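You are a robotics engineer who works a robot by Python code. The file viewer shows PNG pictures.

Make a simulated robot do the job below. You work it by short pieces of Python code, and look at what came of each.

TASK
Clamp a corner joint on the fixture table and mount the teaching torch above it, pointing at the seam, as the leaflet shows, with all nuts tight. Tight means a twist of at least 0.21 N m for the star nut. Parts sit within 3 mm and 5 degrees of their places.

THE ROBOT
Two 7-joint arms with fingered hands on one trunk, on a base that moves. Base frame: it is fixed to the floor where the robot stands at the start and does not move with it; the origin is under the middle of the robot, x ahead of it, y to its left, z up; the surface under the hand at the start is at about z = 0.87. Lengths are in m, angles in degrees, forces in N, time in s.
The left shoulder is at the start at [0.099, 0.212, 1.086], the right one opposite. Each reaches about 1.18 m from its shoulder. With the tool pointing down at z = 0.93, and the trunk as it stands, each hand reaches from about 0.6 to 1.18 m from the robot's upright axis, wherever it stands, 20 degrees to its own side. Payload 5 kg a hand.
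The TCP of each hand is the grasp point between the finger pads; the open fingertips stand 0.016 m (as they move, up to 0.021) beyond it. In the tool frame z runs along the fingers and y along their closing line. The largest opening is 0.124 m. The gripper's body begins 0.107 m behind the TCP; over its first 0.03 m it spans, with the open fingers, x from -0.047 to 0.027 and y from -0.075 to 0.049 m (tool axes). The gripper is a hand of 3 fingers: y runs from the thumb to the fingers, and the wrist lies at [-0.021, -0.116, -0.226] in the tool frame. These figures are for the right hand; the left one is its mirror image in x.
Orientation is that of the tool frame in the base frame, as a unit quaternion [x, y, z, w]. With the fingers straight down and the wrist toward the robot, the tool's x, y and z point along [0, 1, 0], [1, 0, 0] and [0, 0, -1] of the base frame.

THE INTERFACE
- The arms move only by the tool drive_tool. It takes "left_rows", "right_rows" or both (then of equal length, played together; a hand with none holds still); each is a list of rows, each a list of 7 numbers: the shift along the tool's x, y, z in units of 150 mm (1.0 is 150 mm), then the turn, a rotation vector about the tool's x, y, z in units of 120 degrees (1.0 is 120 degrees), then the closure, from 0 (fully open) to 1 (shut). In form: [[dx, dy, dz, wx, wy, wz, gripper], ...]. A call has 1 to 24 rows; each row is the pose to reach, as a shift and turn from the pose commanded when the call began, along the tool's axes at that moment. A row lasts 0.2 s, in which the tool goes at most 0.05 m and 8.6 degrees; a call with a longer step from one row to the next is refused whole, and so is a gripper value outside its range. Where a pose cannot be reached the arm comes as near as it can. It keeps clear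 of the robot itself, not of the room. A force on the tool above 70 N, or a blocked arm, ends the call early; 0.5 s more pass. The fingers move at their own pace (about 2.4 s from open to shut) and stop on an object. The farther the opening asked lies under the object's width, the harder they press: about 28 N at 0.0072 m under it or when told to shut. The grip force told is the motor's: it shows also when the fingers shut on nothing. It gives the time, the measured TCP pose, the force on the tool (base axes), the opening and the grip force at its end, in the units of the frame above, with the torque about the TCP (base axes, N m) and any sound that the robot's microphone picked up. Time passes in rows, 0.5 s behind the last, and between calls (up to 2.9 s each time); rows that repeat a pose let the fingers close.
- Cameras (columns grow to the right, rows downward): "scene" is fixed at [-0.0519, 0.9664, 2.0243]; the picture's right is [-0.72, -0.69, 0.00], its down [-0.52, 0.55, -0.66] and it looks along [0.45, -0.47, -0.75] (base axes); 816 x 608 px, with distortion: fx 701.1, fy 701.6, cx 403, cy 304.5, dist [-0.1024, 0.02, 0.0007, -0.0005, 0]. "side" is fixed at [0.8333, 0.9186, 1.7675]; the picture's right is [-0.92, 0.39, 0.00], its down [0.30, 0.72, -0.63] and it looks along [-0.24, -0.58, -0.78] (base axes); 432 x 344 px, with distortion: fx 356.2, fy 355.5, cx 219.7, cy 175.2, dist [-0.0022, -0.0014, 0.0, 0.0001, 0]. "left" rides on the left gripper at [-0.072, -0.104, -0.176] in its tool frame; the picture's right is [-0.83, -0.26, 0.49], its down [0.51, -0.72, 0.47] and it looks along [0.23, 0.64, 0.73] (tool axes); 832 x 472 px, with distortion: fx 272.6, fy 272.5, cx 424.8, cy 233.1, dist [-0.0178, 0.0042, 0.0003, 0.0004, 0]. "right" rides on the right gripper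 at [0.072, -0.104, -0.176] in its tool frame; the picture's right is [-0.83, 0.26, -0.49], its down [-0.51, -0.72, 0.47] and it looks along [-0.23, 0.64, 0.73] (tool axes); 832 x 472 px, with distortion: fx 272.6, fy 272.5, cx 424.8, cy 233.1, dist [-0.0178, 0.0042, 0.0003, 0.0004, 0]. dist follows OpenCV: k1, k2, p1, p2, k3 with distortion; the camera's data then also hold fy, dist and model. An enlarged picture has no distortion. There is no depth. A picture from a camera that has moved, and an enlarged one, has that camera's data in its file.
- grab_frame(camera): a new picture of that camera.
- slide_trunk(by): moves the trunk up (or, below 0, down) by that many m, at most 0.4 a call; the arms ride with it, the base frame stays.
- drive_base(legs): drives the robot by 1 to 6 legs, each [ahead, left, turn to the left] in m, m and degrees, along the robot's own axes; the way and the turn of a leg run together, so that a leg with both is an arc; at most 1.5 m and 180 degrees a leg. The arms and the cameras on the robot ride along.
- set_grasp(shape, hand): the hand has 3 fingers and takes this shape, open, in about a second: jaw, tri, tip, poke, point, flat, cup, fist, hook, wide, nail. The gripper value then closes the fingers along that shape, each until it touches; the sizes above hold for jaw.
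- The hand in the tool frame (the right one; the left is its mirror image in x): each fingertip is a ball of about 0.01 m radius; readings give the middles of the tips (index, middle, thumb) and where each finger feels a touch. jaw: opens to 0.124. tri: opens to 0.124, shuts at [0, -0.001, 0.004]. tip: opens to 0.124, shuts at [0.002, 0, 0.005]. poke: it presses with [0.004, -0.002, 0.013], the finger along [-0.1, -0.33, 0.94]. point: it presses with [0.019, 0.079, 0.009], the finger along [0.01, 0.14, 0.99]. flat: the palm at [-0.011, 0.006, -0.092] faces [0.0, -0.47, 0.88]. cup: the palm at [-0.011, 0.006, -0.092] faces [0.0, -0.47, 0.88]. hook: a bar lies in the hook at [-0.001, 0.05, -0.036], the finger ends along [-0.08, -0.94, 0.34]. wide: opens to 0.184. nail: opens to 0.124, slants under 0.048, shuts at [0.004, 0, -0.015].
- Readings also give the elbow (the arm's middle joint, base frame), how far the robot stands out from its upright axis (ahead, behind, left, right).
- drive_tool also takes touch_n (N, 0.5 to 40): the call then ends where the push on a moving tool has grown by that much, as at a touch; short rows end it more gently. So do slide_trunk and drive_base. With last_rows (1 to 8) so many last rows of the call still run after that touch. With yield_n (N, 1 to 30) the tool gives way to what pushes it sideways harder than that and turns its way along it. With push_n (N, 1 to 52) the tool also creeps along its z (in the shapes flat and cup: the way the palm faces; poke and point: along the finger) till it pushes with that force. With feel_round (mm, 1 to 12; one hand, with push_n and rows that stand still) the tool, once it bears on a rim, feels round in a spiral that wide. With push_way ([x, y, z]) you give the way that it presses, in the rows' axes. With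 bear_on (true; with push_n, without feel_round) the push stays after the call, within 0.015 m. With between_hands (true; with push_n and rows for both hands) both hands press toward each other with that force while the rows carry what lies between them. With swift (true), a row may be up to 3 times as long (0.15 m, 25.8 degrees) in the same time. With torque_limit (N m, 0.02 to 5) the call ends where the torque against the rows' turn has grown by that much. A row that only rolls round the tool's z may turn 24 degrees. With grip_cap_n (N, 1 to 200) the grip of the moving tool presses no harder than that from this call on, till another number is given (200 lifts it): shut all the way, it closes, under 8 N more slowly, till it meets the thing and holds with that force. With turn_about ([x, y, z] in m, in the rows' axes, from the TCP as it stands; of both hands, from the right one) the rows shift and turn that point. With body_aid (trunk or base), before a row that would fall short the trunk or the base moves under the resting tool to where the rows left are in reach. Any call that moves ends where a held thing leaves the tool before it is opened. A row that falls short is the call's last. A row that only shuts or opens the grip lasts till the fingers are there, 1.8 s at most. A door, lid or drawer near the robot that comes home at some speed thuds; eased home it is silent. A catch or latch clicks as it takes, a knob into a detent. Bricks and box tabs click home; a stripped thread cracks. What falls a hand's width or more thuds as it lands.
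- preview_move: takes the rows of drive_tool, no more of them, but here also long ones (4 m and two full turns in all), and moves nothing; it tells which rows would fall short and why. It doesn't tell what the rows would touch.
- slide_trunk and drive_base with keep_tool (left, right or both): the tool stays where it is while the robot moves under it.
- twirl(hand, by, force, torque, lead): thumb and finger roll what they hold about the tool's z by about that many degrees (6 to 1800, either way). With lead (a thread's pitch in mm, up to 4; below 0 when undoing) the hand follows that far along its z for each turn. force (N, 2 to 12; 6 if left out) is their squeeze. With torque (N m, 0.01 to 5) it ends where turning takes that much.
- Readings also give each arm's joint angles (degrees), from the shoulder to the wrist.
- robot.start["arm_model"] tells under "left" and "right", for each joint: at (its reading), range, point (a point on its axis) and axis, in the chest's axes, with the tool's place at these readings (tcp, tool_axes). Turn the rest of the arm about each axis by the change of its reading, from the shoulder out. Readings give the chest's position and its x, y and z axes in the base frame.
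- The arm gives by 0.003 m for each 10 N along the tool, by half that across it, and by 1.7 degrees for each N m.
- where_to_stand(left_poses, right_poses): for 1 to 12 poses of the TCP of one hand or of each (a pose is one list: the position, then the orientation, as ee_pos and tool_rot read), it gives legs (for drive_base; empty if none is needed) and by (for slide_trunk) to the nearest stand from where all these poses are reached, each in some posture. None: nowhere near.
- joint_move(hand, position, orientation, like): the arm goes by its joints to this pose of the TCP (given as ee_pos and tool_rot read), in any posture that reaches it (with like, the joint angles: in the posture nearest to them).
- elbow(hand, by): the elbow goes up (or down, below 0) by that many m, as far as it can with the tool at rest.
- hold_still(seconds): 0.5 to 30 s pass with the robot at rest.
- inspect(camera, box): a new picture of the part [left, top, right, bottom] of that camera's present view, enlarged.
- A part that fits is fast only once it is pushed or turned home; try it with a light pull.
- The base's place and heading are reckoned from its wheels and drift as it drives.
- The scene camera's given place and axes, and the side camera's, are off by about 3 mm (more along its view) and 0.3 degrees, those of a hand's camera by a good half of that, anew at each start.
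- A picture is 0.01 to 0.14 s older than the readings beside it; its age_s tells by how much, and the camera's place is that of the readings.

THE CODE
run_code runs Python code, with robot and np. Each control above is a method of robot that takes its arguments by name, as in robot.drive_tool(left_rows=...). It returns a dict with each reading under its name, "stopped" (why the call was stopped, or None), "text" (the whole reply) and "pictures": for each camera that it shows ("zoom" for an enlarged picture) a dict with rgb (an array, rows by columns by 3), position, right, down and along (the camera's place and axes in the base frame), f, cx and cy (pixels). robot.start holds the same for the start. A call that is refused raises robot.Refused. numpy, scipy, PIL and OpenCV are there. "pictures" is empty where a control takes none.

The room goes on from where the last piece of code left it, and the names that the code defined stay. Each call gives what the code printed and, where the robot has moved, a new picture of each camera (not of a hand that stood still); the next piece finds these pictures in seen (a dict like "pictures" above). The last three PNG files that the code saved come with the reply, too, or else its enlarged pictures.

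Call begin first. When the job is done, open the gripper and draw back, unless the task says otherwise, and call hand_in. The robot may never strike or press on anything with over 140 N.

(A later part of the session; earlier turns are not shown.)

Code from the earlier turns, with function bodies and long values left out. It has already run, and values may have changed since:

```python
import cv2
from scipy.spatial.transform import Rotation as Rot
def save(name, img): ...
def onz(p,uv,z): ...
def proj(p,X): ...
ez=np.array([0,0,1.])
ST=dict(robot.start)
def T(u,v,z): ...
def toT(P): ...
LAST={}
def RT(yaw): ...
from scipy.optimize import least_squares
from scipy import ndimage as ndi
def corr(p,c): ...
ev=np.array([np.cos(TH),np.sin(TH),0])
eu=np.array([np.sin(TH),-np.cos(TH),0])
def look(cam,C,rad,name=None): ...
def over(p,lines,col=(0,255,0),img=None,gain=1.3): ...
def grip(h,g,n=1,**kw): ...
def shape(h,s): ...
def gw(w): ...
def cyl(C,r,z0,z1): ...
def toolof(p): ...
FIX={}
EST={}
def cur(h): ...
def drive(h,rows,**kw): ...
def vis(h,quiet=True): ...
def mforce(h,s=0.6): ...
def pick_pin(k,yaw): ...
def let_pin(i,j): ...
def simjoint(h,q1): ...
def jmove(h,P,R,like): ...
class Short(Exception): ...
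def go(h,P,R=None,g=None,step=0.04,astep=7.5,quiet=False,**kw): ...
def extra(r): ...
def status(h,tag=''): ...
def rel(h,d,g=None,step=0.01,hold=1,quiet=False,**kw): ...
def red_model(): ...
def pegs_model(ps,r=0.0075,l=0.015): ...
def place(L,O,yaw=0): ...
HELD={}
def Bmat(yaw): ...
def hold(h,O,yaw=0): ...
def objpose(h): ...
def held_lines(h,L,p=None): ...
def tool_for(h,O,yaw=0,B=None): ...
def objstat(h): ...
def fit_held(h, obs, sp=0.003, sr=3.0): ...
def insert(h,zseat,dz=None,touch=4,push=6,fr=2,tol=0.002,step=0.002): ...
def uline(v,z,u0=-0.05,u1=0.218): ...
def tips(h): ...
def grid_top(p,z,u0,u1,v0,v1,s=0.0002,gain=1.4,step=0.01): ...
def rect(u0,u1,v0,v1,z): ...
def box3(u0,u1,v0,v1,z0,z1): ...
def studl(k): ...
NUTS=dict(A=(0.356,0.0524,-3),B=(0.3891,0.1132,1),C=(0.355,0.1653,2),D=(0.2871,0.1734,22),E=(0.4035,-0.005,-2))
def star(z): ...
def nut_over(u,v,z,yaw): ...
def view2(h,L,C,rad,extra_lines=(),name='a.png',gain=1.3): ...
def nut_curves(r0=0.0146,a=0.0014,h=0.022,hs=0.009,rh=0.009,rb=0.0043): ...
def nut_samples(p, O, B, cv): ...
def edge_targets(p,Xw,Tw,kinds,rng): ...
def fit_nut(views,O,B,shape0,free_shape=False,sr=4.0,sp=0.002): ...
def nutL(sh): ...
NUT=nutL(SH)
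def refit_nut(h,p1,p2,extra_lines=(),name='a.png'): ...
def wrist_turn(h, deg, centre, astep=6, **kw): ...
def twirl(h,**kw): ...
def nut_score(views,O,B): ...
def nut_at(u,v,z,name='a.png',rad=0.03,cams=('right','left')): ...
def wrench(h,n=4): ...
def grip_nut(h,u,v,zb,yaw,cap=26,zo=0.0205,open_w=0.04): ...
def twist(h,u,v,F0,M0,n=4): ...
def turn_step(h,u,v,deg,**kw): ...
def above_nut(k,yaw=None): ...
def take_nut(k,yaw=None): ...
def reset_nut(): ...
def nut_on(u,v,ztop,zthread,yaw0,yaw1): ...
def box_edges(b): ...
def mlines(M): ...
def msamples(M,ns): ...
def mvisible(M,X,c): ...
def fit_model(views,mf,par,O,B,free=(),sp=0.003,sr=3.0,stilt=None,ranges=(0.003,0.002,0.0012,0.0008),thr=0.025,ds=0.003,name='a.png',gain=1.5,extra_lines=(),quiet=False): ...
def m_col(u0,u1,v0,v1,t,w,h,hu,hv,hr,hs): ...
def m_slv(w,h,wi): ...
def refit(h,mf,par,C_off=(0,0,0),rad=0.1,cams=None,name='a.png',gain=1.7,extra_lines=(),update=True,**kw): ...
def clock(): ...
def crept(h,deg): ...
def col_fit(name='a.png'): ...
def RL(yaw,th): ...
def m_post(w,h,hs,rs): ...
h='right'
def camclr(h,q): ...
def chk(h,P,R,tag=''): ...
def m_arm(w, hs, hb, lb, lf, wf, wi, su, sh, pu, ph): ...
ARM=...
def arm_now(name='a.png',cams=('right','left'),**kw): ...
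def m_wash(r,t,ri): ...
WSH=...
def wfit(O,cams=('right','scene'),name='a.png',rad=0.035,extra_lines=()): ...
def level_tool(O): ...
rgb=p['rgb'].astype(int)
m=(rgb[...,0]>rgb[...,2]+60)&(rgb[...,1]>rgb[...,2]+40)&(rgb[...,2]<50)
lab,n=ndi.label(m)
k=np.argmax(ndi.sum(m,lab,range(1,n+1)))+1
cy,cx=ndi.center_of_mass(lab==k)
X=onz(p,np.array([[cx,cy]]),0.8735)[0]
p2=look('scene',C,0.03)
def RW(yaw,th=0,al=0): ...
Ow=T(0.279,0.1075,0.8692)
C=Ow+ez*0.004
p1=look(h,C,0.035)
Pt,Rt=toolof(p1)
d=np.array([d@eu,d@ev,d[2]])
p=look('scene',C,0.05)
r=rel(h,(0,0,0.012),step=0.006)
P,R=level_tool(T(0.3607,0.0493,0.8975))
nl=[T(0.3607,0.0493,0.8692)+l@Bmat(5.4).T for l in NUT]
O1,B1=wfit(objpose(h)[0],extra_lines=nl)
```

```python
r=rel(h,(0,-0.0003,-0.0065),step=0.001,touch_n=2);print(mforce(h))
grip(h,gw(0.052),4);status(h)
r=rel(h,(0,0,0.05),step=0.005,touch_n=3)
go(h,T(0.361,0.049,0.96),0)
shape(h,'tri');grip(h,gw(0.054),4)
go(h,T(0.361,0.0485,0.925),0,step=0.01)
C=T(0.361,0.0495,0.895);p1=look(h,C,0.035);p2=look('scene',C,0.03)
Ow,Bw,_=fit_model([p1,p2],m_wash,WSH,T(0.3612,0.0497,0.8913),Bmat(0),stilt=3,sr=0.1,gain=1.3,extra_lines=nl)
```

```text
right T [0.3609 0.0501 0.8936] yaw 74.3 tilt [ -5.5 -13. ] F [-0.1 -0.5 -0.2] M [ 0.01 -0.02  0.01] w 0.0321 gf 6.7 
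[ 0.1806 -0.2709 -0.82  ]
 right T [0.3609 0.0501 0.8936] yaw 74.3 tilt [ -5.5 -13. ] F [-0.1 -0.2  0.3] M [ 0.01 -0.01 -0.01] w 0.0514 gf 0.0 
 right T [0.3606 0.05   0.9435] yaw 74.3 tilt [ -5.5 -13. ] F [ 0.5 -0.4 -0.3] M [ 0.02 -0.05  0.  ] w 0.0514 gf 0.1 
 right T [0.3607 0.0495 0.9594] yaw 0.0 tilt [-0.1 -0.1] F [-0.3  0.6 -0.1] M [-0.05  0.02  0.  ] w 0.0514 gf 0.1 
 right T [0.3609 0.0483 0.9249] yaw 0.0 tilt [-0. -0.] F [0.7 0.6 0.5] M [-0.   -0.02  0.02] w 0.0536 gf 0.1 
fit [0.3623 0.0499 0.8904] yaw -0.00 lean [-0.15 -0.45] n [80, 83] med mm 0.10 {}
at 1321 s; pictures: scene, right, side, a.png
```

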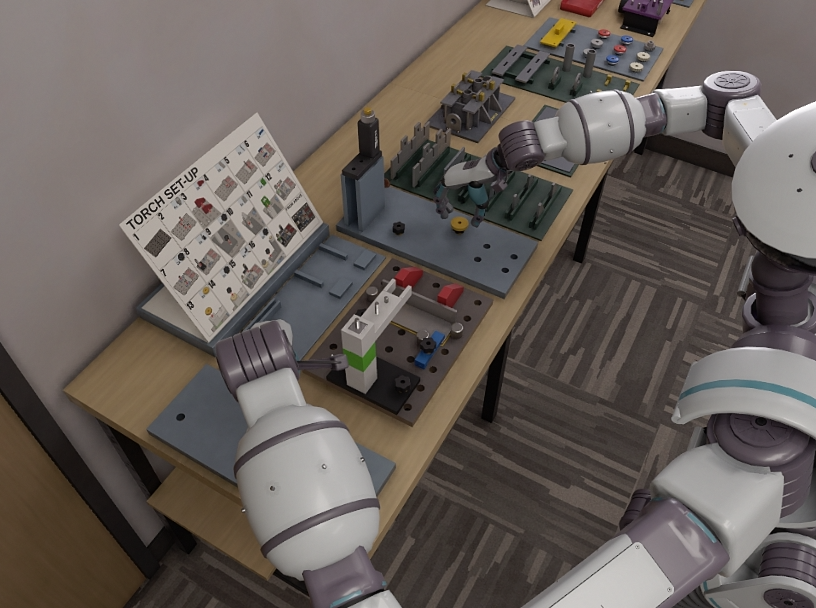

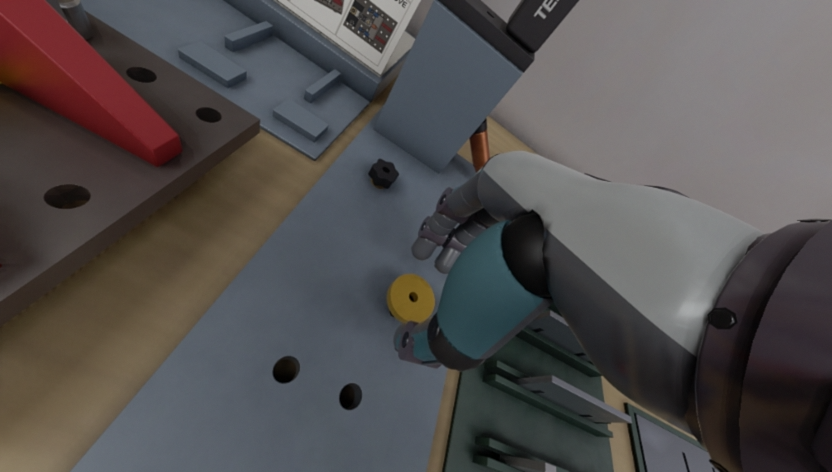

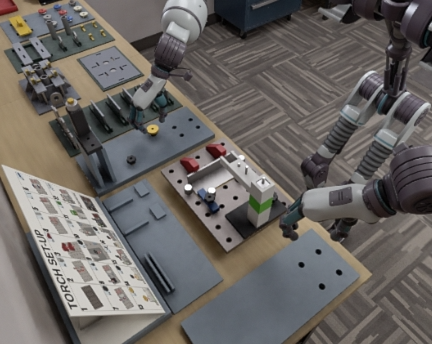

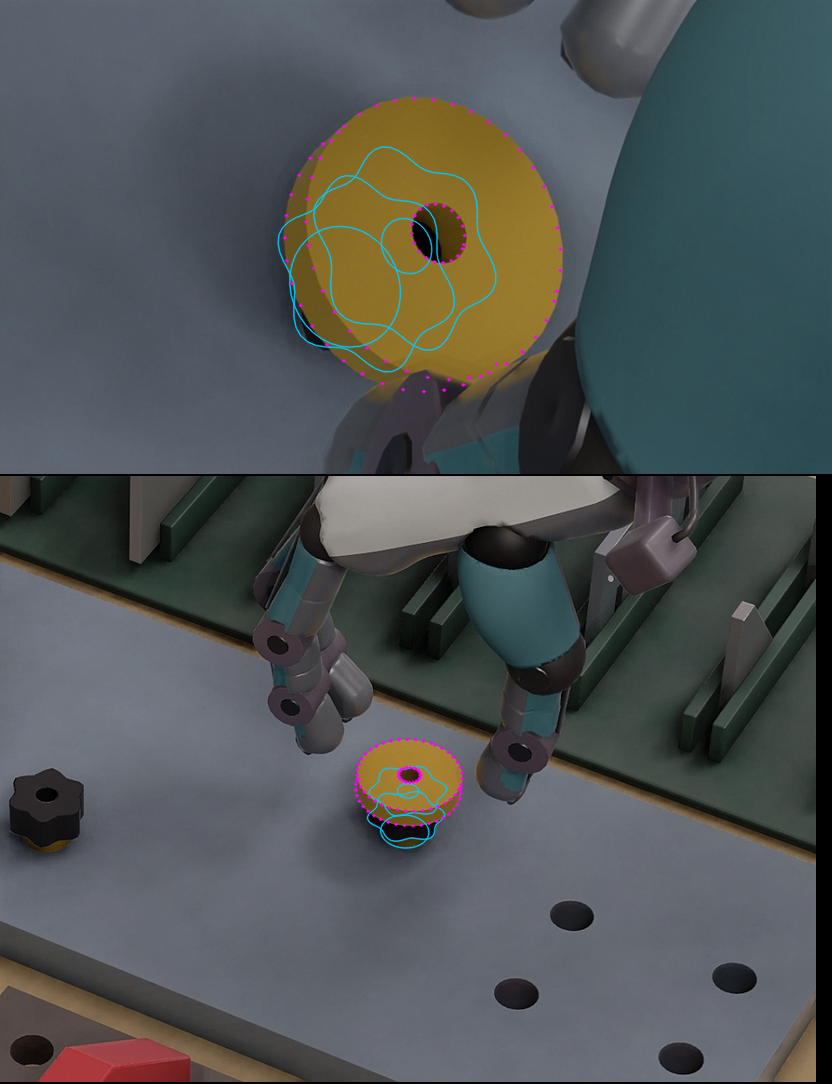

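```python
O1,B1,_=fit_model([p1],m_wash,WSH,Ow,Bmat(0),stilt=0.2,sr=0.1,name=None)
Pt,Rt=toolof(p1);d=O1+ez*0.0036-Pt-Rt@np.array([-0.0002,0.0005,0.004]);print(toT(T(0,0,0)+d))
P0,R0=cur(h);R=RW(0,0,-1.4)
go(h,P0+d+ez*0.012,R,step=0.005,quiet=True)
r=go(h,P0+d,R,step=0.002,touch_n=2.5)
grip(h,1.0,5,grip_cap_n=14);status(h);print(ST['right_fingertips'],LAST['r'].get('right_touch'))
hold(h,Ow,0)
rel(h,(0,0,0.012),step=0.003,quiet=True);print(mforce(h),LAST['r'].get('right_touch'))
O1,B1=wfit(objpose(h)[0],name=None)
rel(h,(-0.05,0,0),step=0.015,quiet=True);rel(h,(0,0,-0.018),step=0.01,quiet=True)
for k in range(2):
    rel(h,(0,0.04,0.01),step=0.025,quiet=True);rel(h,(0,-0.04,-0.01),step=0.025,quiet=True)
status(h);print(LAST['r'].get('right_touch'))
O1,B1=wfit(objpose(h)[0])
```

```text
fit [0.3616 0.0488 0.8926] yaw 0.00 lean [-0.01  0.04] n [79] med mm 0.05 {}
[-0.0001  0.0014 -0.0245]
 right T [0.3607 0.0497 0.9004] yaw 0.0 tilt [0.  1.4] F [-0.2 -0.5 -0.8] M [ 0.    0.01 -0.02] w 0.0536 gf 0.1 
 right T [0.3607 0.0497 0.9004] yaw 0.0 tilt [0.  1.4] F [ 0.2 -0.4  0.5] M [0.   0.01 0.  ] w 0.0343 gf 12.5 
[[0.0121, 0.0253, 0.0051], [-0.0112, 0.0257, 0.0045], [0.0003, -0.0295, 0.003]] [[0.0101, 0.0186, 0.005], [-0.0104, 0.0187, 0.0038], [-0.0007, -0.0208, 0.0039]]
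[ 0.0416 -0.0823 -0.93  ] [[0.0097, 0.0195, 0.0048], [-0.011, 0.0194, 0.0046], [0.0, -0.0213, 0.0043]]
fit [0.3609 0.048  0.9039] yaw -0.00 lean [0.26 0.91] n [60, 82] med mm 0.11 {}
   in tool [-0.0001 -0.0018  0.0084]
 right T [0.3108 0.0494 0.8941] yaw 0.1 tilt [0.1 1.3] F [-0.3 -0.1 -1.3] M [-0.01 -0.02 -0.02] w 0.0330 gf 13.9 
[[0.0092, 0.019, 0.006], [-0.011, 0.0194, 0.0052], [-0.0013, -0.021, 0.0038]]
fit [0.3119 0.0506 0.8852] yaw -0.00 lean [0.52 0.7 ] n [58, 82] med mm 0.20 {}
   in tool [-0.0011  0.001   0.0089]
at 1333 s; pictures: scene, right, side, a.png
```

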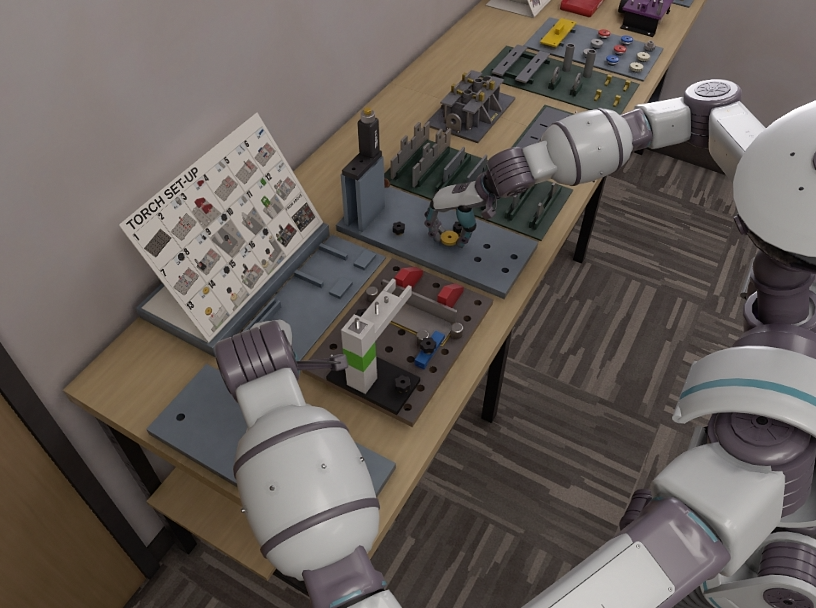

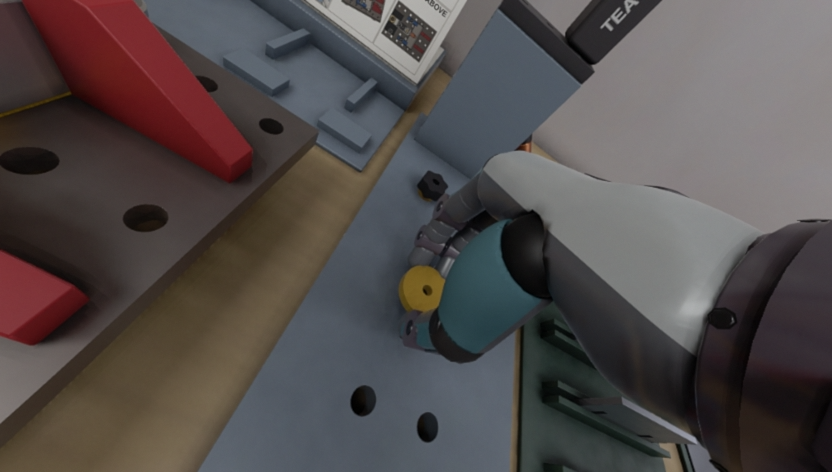

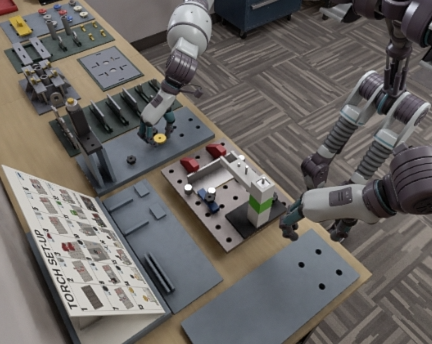

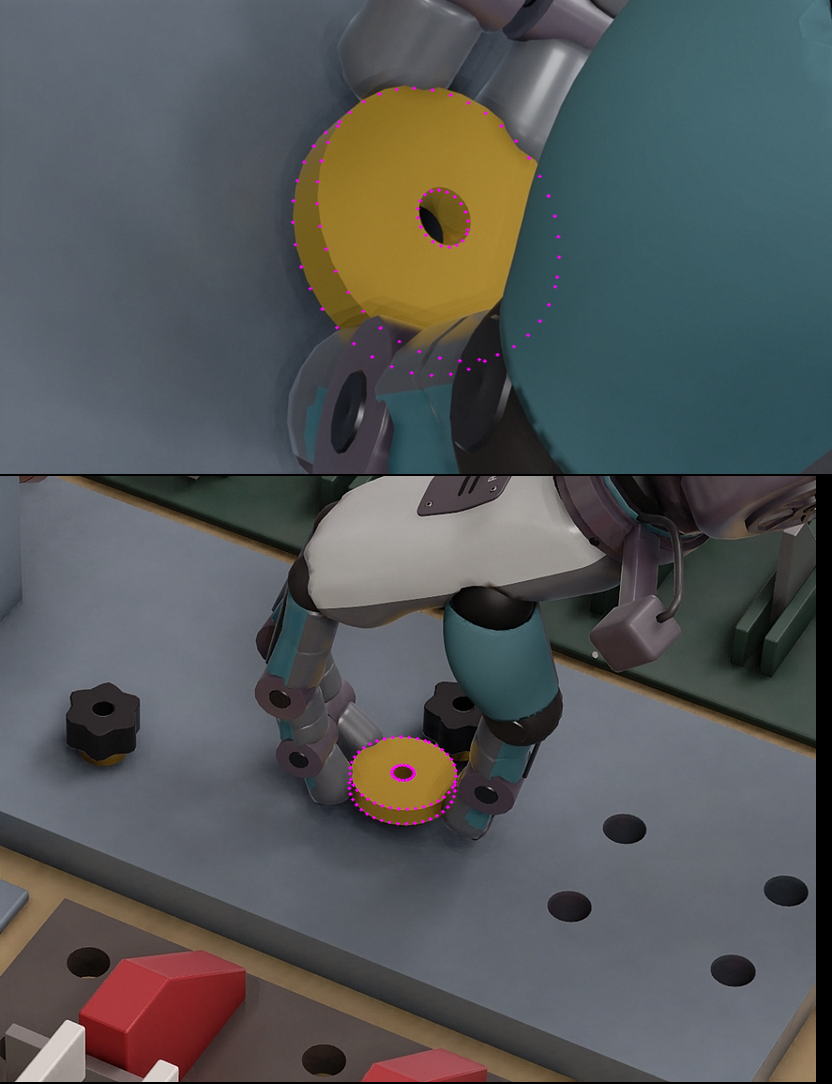

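```python
def w_in_tool():
    p=look(h,objpose(h)[0]+ez*0.004,0.035);O,B=objpose(h);O1,B1,_=fit_model([p],m_wash,WSH,O,B,stilt=3,sr=0.1,name=None,quiet=True);Pt,Rt=toolof(p)
    print('   own view: in tool',np.round(Rt.T@(O1-Pt),4),'n',np.round(np.degrees((Rt.T@B1[:,2])[:2]),1),'touch',LAST['r'].get('right_touch'),'gf',ST['right_grasp_force'])
    return Rt.T@(O1-Pt)
o0=w_in_tool()
R=cur(h)[1]
for P in(T(0.30,0.045,0.95),T(0.28,0.04,1.04),T(0.25,0.03,1.135),T(0.05,0.01,1.135),T(-0.15,0.0003,1.135)):
    go(h,P,R,step=0.014,quiet=True);o=w_in_tool()
    assert abs(o[2]-o0[2])<0.002
stl=cyl(T(-0.15,0.0003,0),0.004,1.083,1.1026)
vis('right');vis('left')
O1,B1=wfit(objpose(h)[0],cams=('right','left'),extra_lines=stl)
```

```text
own view: in tool [-0.0003 -0.0005  0.0075] n [-0.5  1.9] touch [[0.0092, 0.019, 0.006], [-0.011, 0.0194, 0.0052], [-0.0013, -0.021, 0.0038]] gf 13.9
   own view: in tool [-0.0007  0.      0.0083] n [-0.3  1.4] touch [[0.0096, 0.0186, 0.0052], [-0.0116, 0.0189, 0.0046], [-0.001, -0.0209, 0.0038]] gf 14.2
   own view: in tool [-0.0007 -0.      0.0082] n [-0.3  1.4] touch [[0.0088, 0.0192, 0.0048], [-0.0116, 0.0203, 0.0047], [-0.0013, -0.0205, 0.0042]] gf 13.9
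   own view: in tool [-0.0006 -0.0004  0.0077] n [-0.4  1.6] touch [[0.0088, 0.0197, 0.0051], [-0.0111, 0.0189, 0.0049], [-0.001, -0.0204, 0.0039]] gf 14.1
   own view: in tool [-0.0008  0.0001  0.0084] n [-0.4  1. ] touch [[0.0093, 0.0194, 0.0047], [-0.0108, 0.019, 0.005], [-0.0009, -0.021, 0.0042]] gf 13.7
   own view: in tool [-0.0008 -0.      0.0083] n [-0.   1.6] touch [[0.0095, 0.0187, 0.0045], [-0.0106, 0.019, 0.0049], [-0.0011, -0.0211, 0.0042]] gf 14.0
fit [-0.1496  0.002   1.1267] yaw 0.00 lean [ 0.69 -0.43] n [61, 79] med mm 0.05 {}
   in tool [-0.0006 -0.0004  0.0077]
at 1346 s; pictures: scene, right, side, a.png
```

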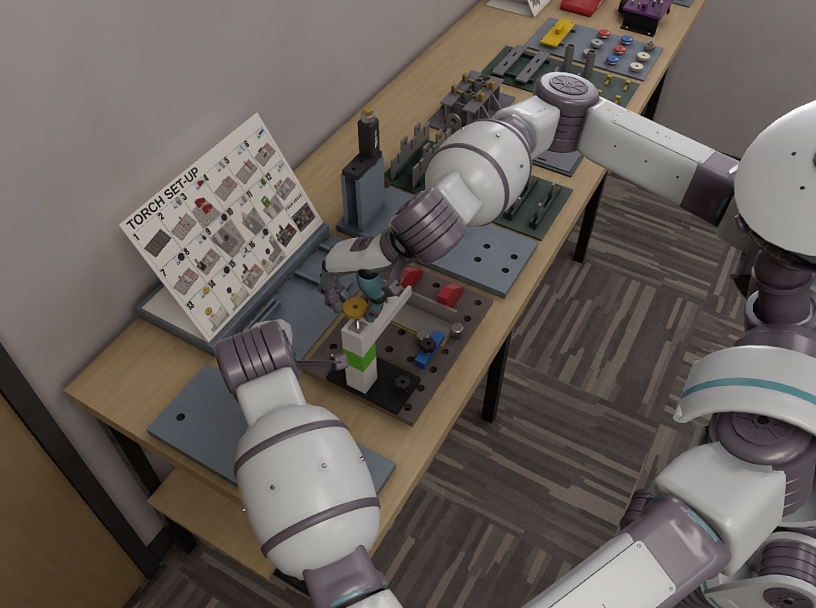

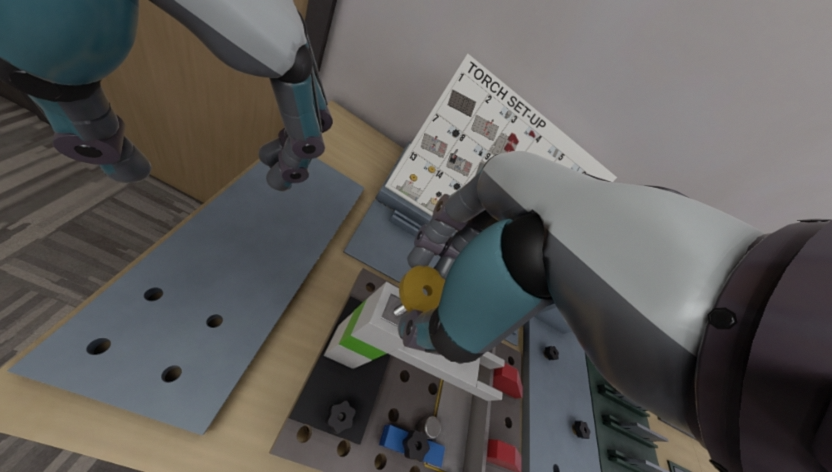

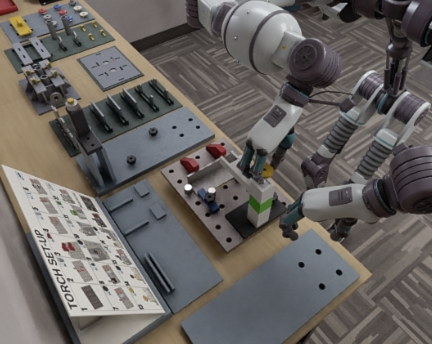

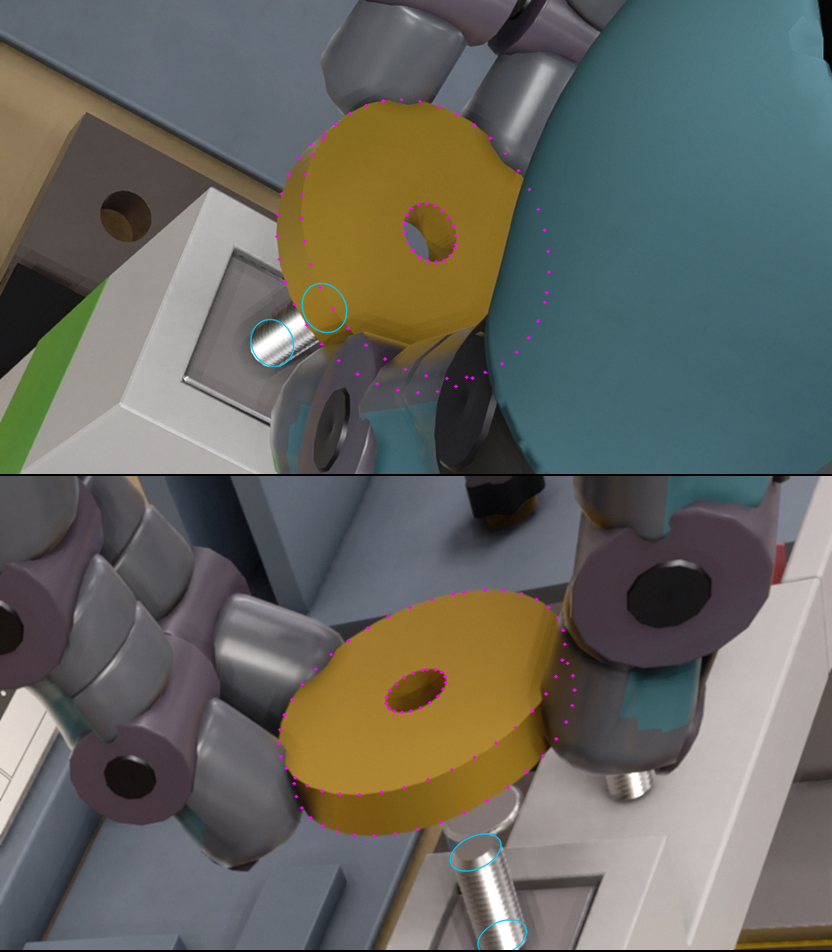

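```python
SU,SV=-0.15,0.0002
P,R=level_tool(T(SU,SV,1.1065));go(h,P,R,step=0.004,touch_n=2.5)
for k in range(3):
    vis('right');O1,B1=wfit(objpose(h)[0],cams=('right','left'),extra_lines=stl)
    d=np.array([SU,SV])-toT(O1)[:2]
    if np.abs(d).max()<0.0004:break
    rel(h,(d[0],d[1],1.1055-O1[2]),quiet=True)
r=rel(h,(d[0],d[1],1.094-O1[2]),step=0.0007,touch_n=2.2);print(mforce(h),LAST['r'].get('right_touch'))
vis('right');O1,B1=wfit(objpose(h)[0],cams=('right','left'),extra_lines=stl)
```

```text
right T [-0.1506  0.0003  1.1142] yaw 0.2 tilt [0.8 1.1] F [ 0.4 -0.4 -0.8] M [-0.    0.02 -0.03] w 0.0326 gf 13.8 
fit [-0.1498 -0.0009  1.1071] yaw 0.01 lean [-0.55  1.36] n [61, 81] med mm 0.12 {}
   in tool [-0.0003 -0.0007  0.007 ]
fit [-0.1506 -0.0002  1.1061] yaw 0.01 lean [-0.74  2.38] n [62, 78] med mm 0.16 {}
   in tool [-0.0003 -0.0007  0.0067]
fit [-0.1496  0.0005  1.1053] yaw 0.00 lean [-0.32  1.48] n [60, 79] med mm 0.15 {}
   in tool [-0.0003 -0.0005  0.0069]
 right T [-0.1505  0.0006  1.1009] yaw -0.3 tilt [1. 1.] F [-0.4 -1.1 -1.2] M [ 0.02 -0.04  0.04] w 0.0328 gf 14.4 
[-0.376   0.0203 -0.73  ] [[0.0097, 0.0194, 0.0047], [-0.0107, 0.0185, 0.0055], [-0.0008, -0.021, 0.0038]]
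fit [-0.15    0.0008  1.094 ] yaw 0.00 lean [-0.36  1.07] n [62, 79] med mm 0.14 {}
   in tool [-0.0004 -0.0006  0.0069]
at 1353 s; pictures: scene, right, side, a.png
```

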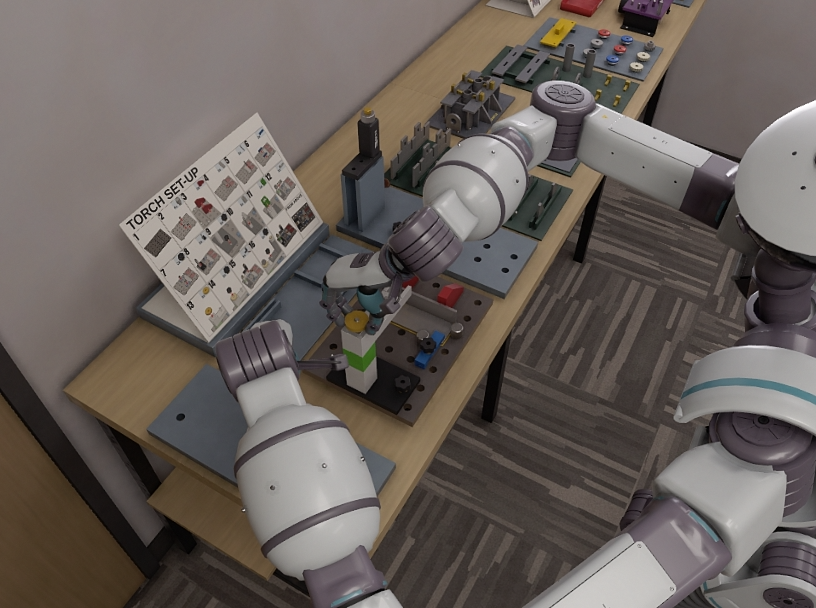

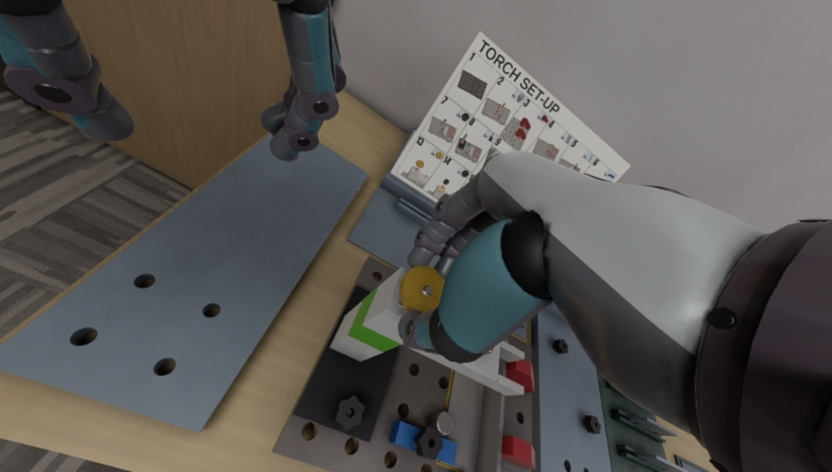

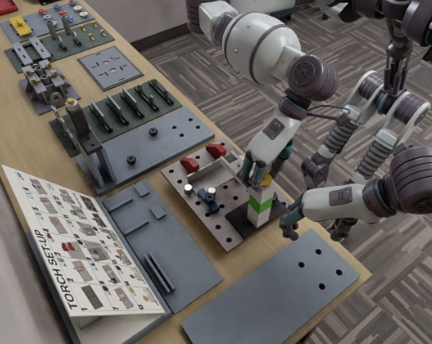

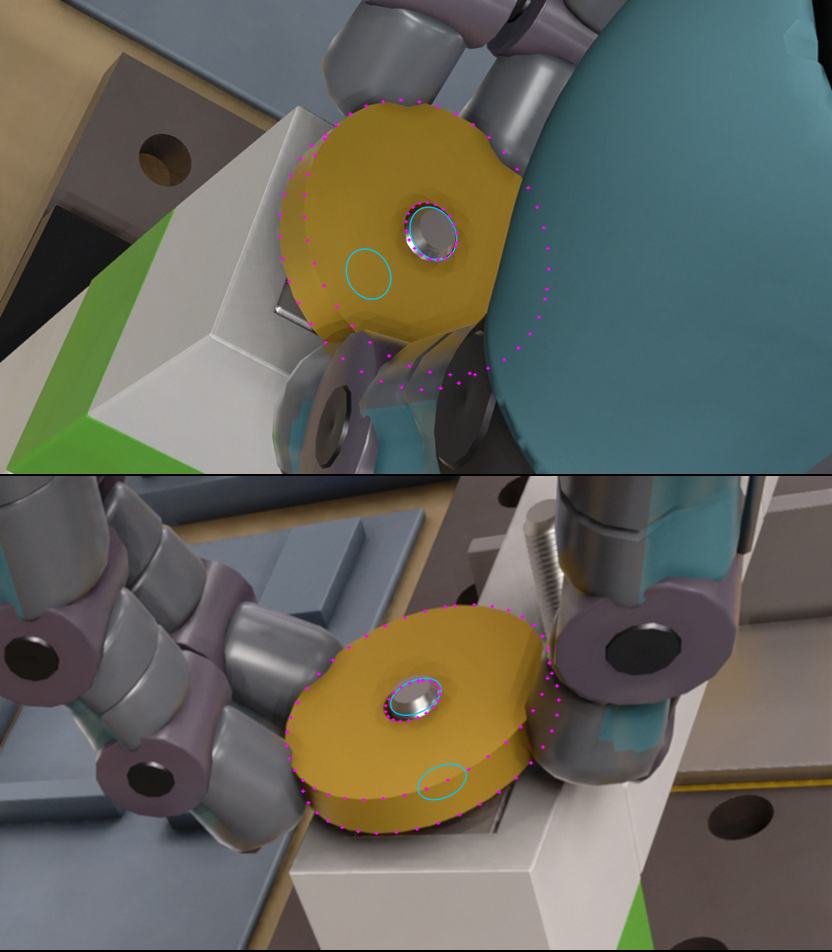

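```python
r=rel(h,(0,-0.0003,-0.008),step=0.0007,touch_n=2.2);objstat(h)
grip(h,gw(0.056),4);status(h);extra(LAST['r'])
r=rel(h,(0,0,0.05),step=0.005,touch_n=3)
go(h,T(-0.04,0.02,1.17),15)
vis('right');vis('left');C=T(-0.15,0,1.087)
_=fit_model([look('right',C,0.035),look('left',C,0.035)],m_wash,WSH,T(-0.15,0.0002,1.0832),Bmat(0),stilt=3,sr=0.1,name='b.png',gain=1.3,extra_lines=stl)
Oa3,Ba3,_=arm_now()
```

```text
right T [-0.1517  0.0013  1.093 ] yaw -0.3 tilt [1.  0.9] F [-0.2  0.  -0.1] M [ 0.01 -0.01  0.02] w 0.0329 gf 14.8 STOP: stopped in row 13 (right hand): the force on the tool changed by as much as was asked; the comm
  obj [-0.1512  0.0008  1.0861] yaw -0.00 up leans (u,v) [-0.4   1.03]
 right T [-0.1517  0.0013  1.093 ] yaw -0.3 tilt [1.  0.9] F [-0.   0.4  0.3] M [-0.02  0.    0.01] w 0.0527 gf 0.0 
 right T [-0.1517  0.001   1.1432] yaw -0.3 tilt [1.  0.9] F [-0.3  1.   0.1] M [ 0.01 -0.05 -0.03] w 0.0527 gf 0.0 
 right T [-0.0401  0.0198  1.1703] yaw 15.0 tilt [ 0.1 -0.1] F [ 0.5 -0.2 -0.1] M [-0.01 -0.01  0.02] w 0.0527 gf 0.1 
fit [-0.1501  0.0006  1.0832] yaw -0.00 lean [0.83 0.32] n [80, 81] med mm 0.07 {}
fit [-0.1503  0.0003  1.0327] yaw -0.41 lean [ 0.55 -0.18] n [354, 323] med mm 0.10 {}
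at 1363 s; pictures: scene, right, side, b.png, a.png
```

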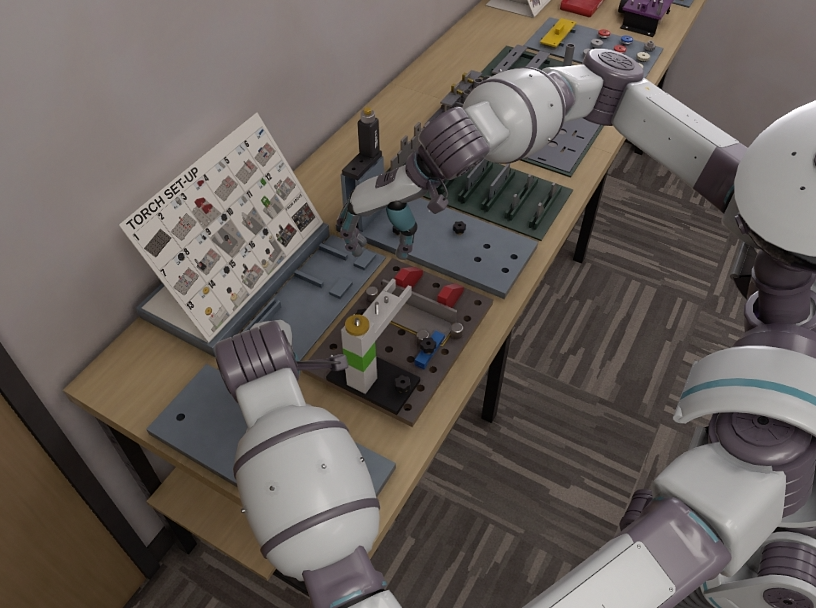

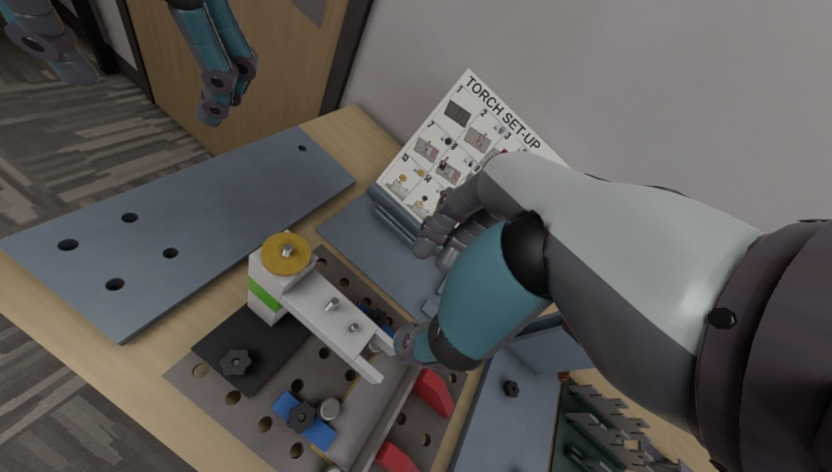

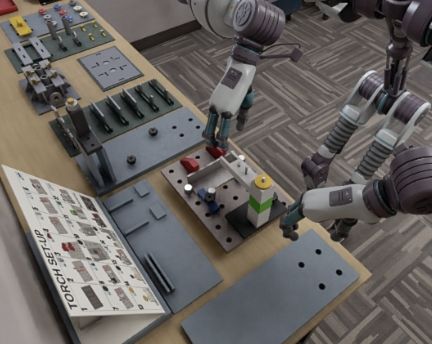

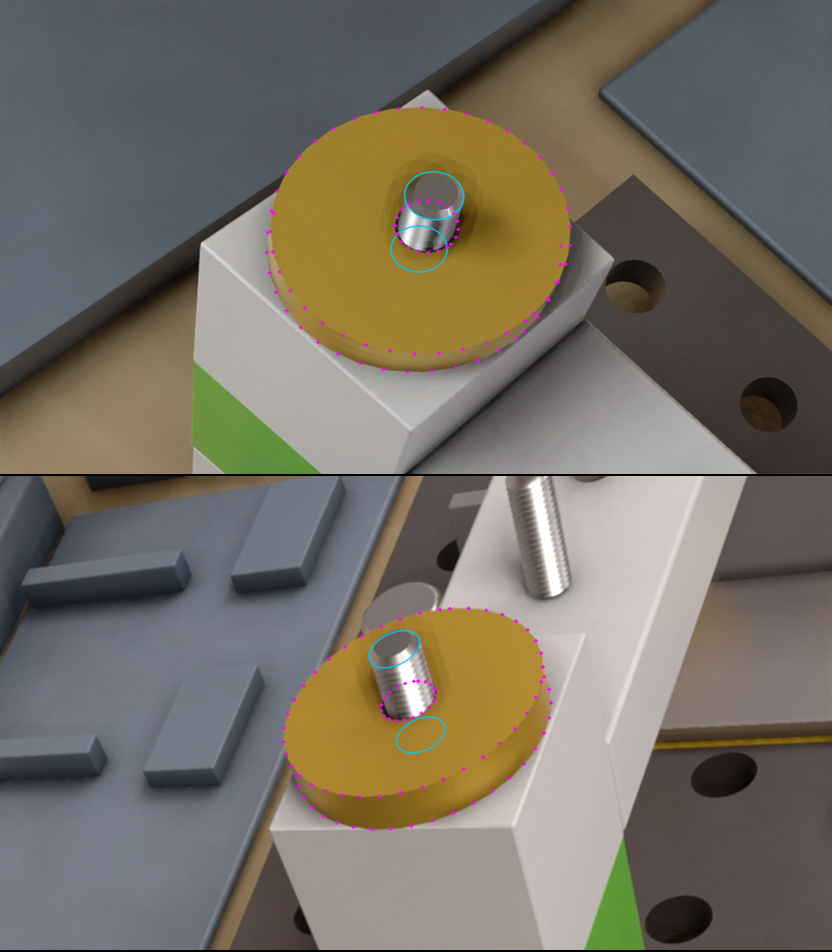

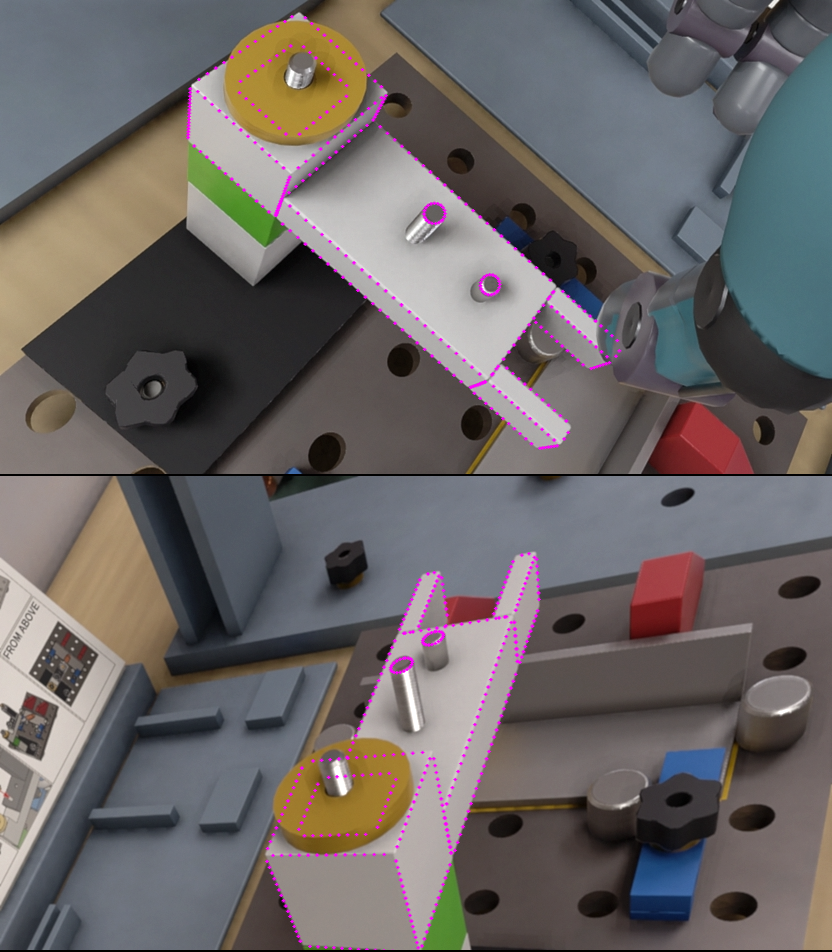

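```python
go(h,T(0.25,0.02,1.12),5)
shape(h,'tip');grip(h,gw(0.044),3)
NUTS['C']=(0.3615,0.0493,5)
take_nut('C')
go(h,T(0.25,0.02,1.15),20,step=0.03)
P,R=nut_over(SU,SV,1.118,50);go(h,P+ez*0.012+eu*0.06,R,step=0.03);go(h,P,R,step=0.015);print(ST['right_joint angles'],ST['right_grasp_force'])
vis('right');vis('left');C=objpose('right')[0]+ez*0.003
p1=look('right',C,0.03);p2=look('left',C,0.035)
refit_nut('right',p1,p2,stl)
```

```text
right T [0.2502 0.0199 1.1196] yaw 4.9 tilt [-0.1  0.1] F [ 0.2 -0.   0.3] M [-0.   -0.01 -0.01] w 0.0527 gf 0.1 
nut fit: n 88 median res mm 0.05
nut fit: n 87 median res mm 0.05
to go [-0.0003  0.0001 -0.0341]
 right T [0.3632 0.0498 0.8906] yaw 5.1 tilt [-0.  0.] F [1.2 1.2 0.1] M [ 0.02 -0.04  0.02] w 0.0241 gf 12.5 
[[0.0016, 0.0202, 0.0054], [-0.0128, -0.0037, -0.0678], [-0.001, -0.0248, 0.0034]] [[0.0017, 0.0126, 0.0051], None, [-0.0003, -0.0169, 0.0032]]
 right T [0.2497 0.0203 1.1494] yaw 19.9 tilt [ 0.  -0.1] F [ 0.8 -0.2  0.2] M [-0.01  0.    0.  ] w 0.0237 gf 12.3 
 right T [-0.0887  0.0026  1.151 ] yaw 49.9 tilt [-0.  0.] F [ 0.8 -0.1 -0.3] M [0.02 0.03 0.03] w 0.0245 gf 11.9 
 right T [-0.1486  0.0027  1.1392] yaw 50.0 tilt [-0. -0.] F [ 0.  -0.4 -0.1] M [ 0.01 -0.    0.03] w 0.0245 gf 12.4 
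[110.8, 24.0, -78.9, 103.1, 72.6, -68.3, 30.9] 12.4
refine: few holes 2
nut fit: n 197 median res mm 0.16
nut fit: n 197 median res mm 0.16
  obj [-0.1498 -0.0003  1.1191] yaw 51.57 up leans (u,v) [0.05 0.72]
  in tool [ 0.003  -0.001   0.0201]
at 1386 s; pictures: scene, right, side, b.png, a.png
```

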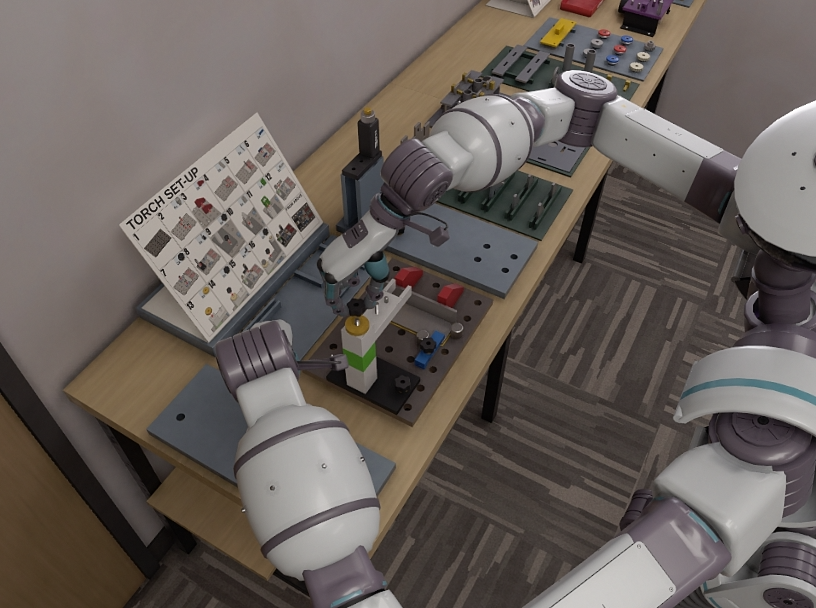

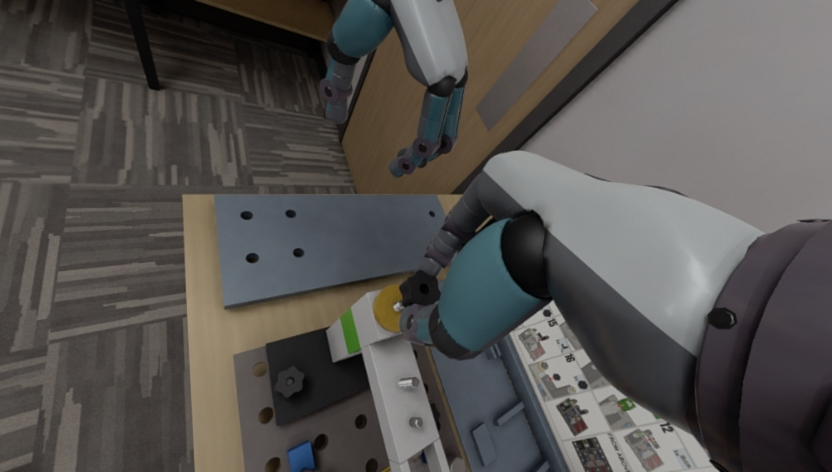

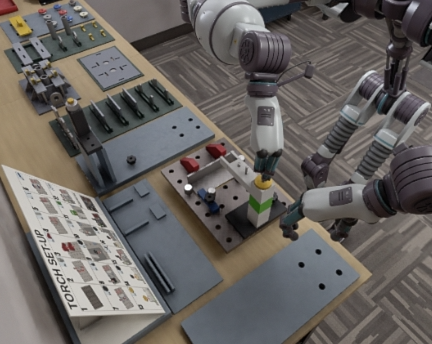

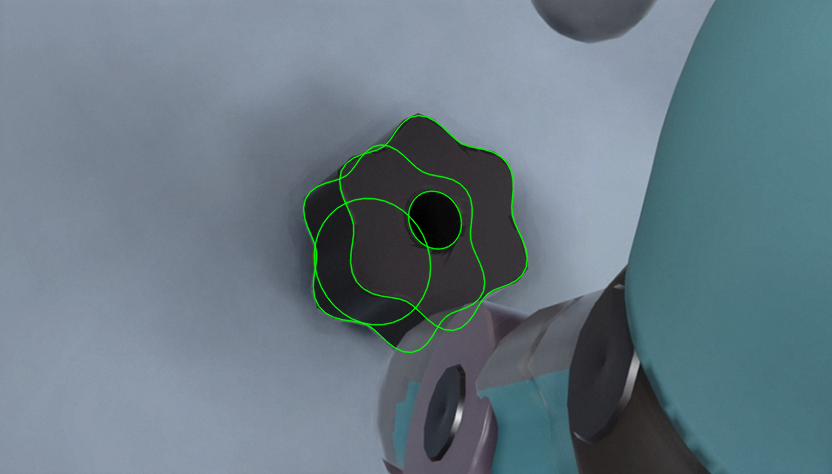

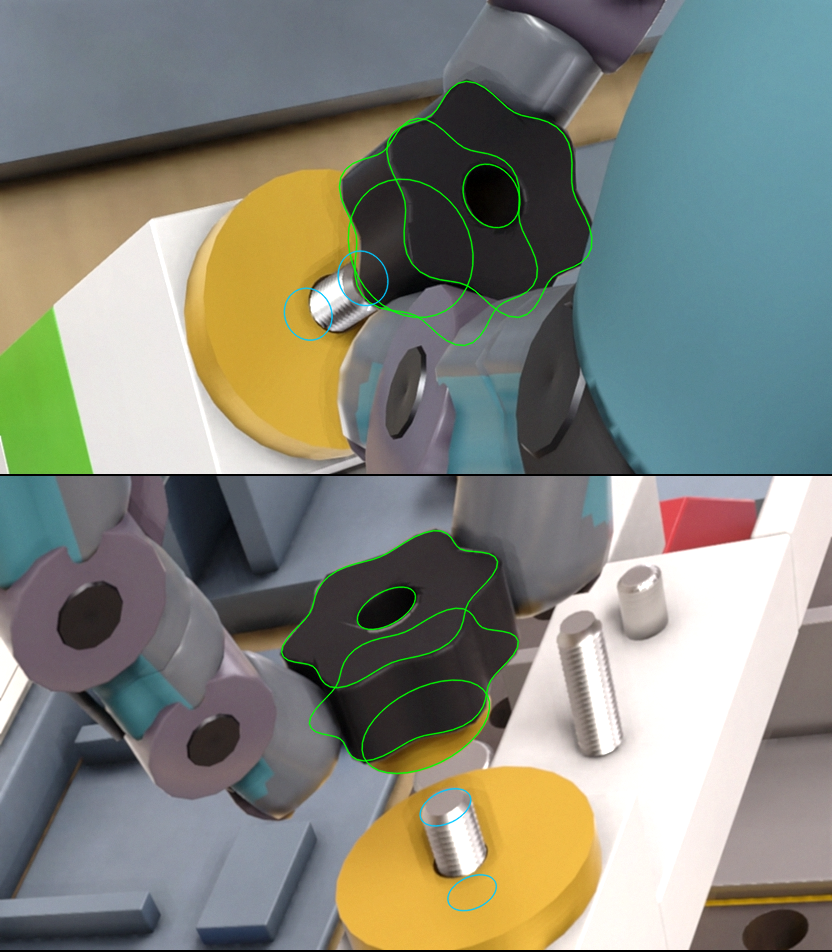

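```python
def edge_obs(p,g,M,O,B,rm,ds=0.003,thr=0.05):
    ns=[int(np.clip(np.linalg.norm(L[1]-L[0])/ds,2,25)) if len(L)==2 else 0 for L in mlines(M)]
    X,Tn=msamples(M,ns);ok=mvisible(M,X,B.T@(np.array(p['position'])-O));Xw=O+X@B.T
    uv=proj(p,Xw);Hh,Ww=g.shape[:2];ok&=(uv[:,0]>4)&(uv[:,0]<Ww-4)&(uv[:,1]>4)&(uv[:,1]<Hh-4)
    Xw=Xw[ok];uv=uv[ok];t=proj(p,Xw+Tn[ok]@B.T*1e-4)-uv;t/=np.linalg.norm(t,axis=1,keepdims=True);n=np.c_[-t[:,1],t[:,0]]
    mpp=np.linalg.norm(O-p['position'])/p['f'];rg=max(rm/mpp,2.0);s=np.arange(-rg,rg+0.1,0.25);pr=0
    for off in(-2,0,2):
        Q=uv[:,None]+n[:,None]*s[None,:,None]+t[:,None]*off
        pr=pr+np.stack([ndi.map_coordinates(g[...,ch],[Q[...,1],Q[...,0]],order=1,mode='nearest') for ch in range(3)],-1)/3
    sc=np.linalg.norm(np.gradient(pr,axis=1),axis=-1)*4/1.7;j=(sc*np.exp(-(s/rg)**2*0.8)).argmax(1)
    good=(sc[np.arange(len(j)),j]>thr)&(j>0)&(j<len(s)-1)
    return Xw[good],(uv+n*s[j][:,None])[good],n[good],mpp
REFM=[]
def vis2(cam,C=None,rad=0.09,quiet=False):
    FIX.pop(cam,None);p=look(cam,T(-0.11,0,1.06) if C is None else C,rad)
    g=cv2.GaussianBlur(np.sqrt(p['rgb'].astype(np.float32)),(0,0),1.0);d=np.zeros(6)
    for rm in(0.003,0.002,0.0012,0.0008):
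        q=corr(p,d);D=[edge_obs(q,g,M,O,B,rm) for M,O,B in REFM]
        def res(d):
            q=corr(p,d);return np.r_[np.concatenate([((proj(q,X)-uv)*n).sum(1)*mpp/0.0004 for X,uv,n,mpp in D if len(X)]),d/np.r_[[0.001]*3,[np.radians(0.12)]*3]]
        o=least_squares(res,d,loss='cauchy',x_scale=0.001);d=o.x
    FIX[cam]=(p['key'],d);q=corr(p,d);q['cam']=cam;EST[cam]=toolof(q)
    if not quiet:print('vis2',cam,'n',sum(len(a[0]) for a in D),'med %.2f'%(np.median(np.abs(o.fun[:-6]))*0.4),'d',np.round(d[:3]*1000,1),np.round(np.degrees(d[3:]),2))
    return q
Ma=m_arm(**ARM);Ma=dict(boxes=Ma['boxes'],curves=Ma['curves'][4:],occ=[(b[0],b[1],b[2],b[3],0.0505,0.0585) for b in m_wash(**WSH)['occ']])
REFM=[(Ma,T(-0.1503,0.0002,1.0328),Ba3),(m_wash(**WSH),T(-0.1501,0.0006,1.0832),Ba3)]
vis2('right');vis('left');C=objpose('right')[0]+ez*0.003
p1=look('right',C,0.03);p2=look('left',C,0.035)
refit_nut('right',p1,p2,stl+cyl(T(-0.1501,0.0006,0),0.021,1.0832,1.0912))
```

```text
vis2 right n 305 med 0.12 d [-1.5 -0.8  0.5] [ 0.07 -0.18  0.01]
nut fit: n 193 median res mm 0.06
nut fit: n 193 median res mm 0.07
  obj [-0.1503 -0.0005  1.1195] yaw 52.56 up leans (u,v) [-0.1   0.17]
  in tool [ 0.0033 -0.0019  0.0191]
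at 1386 s; pictures: a.png
```

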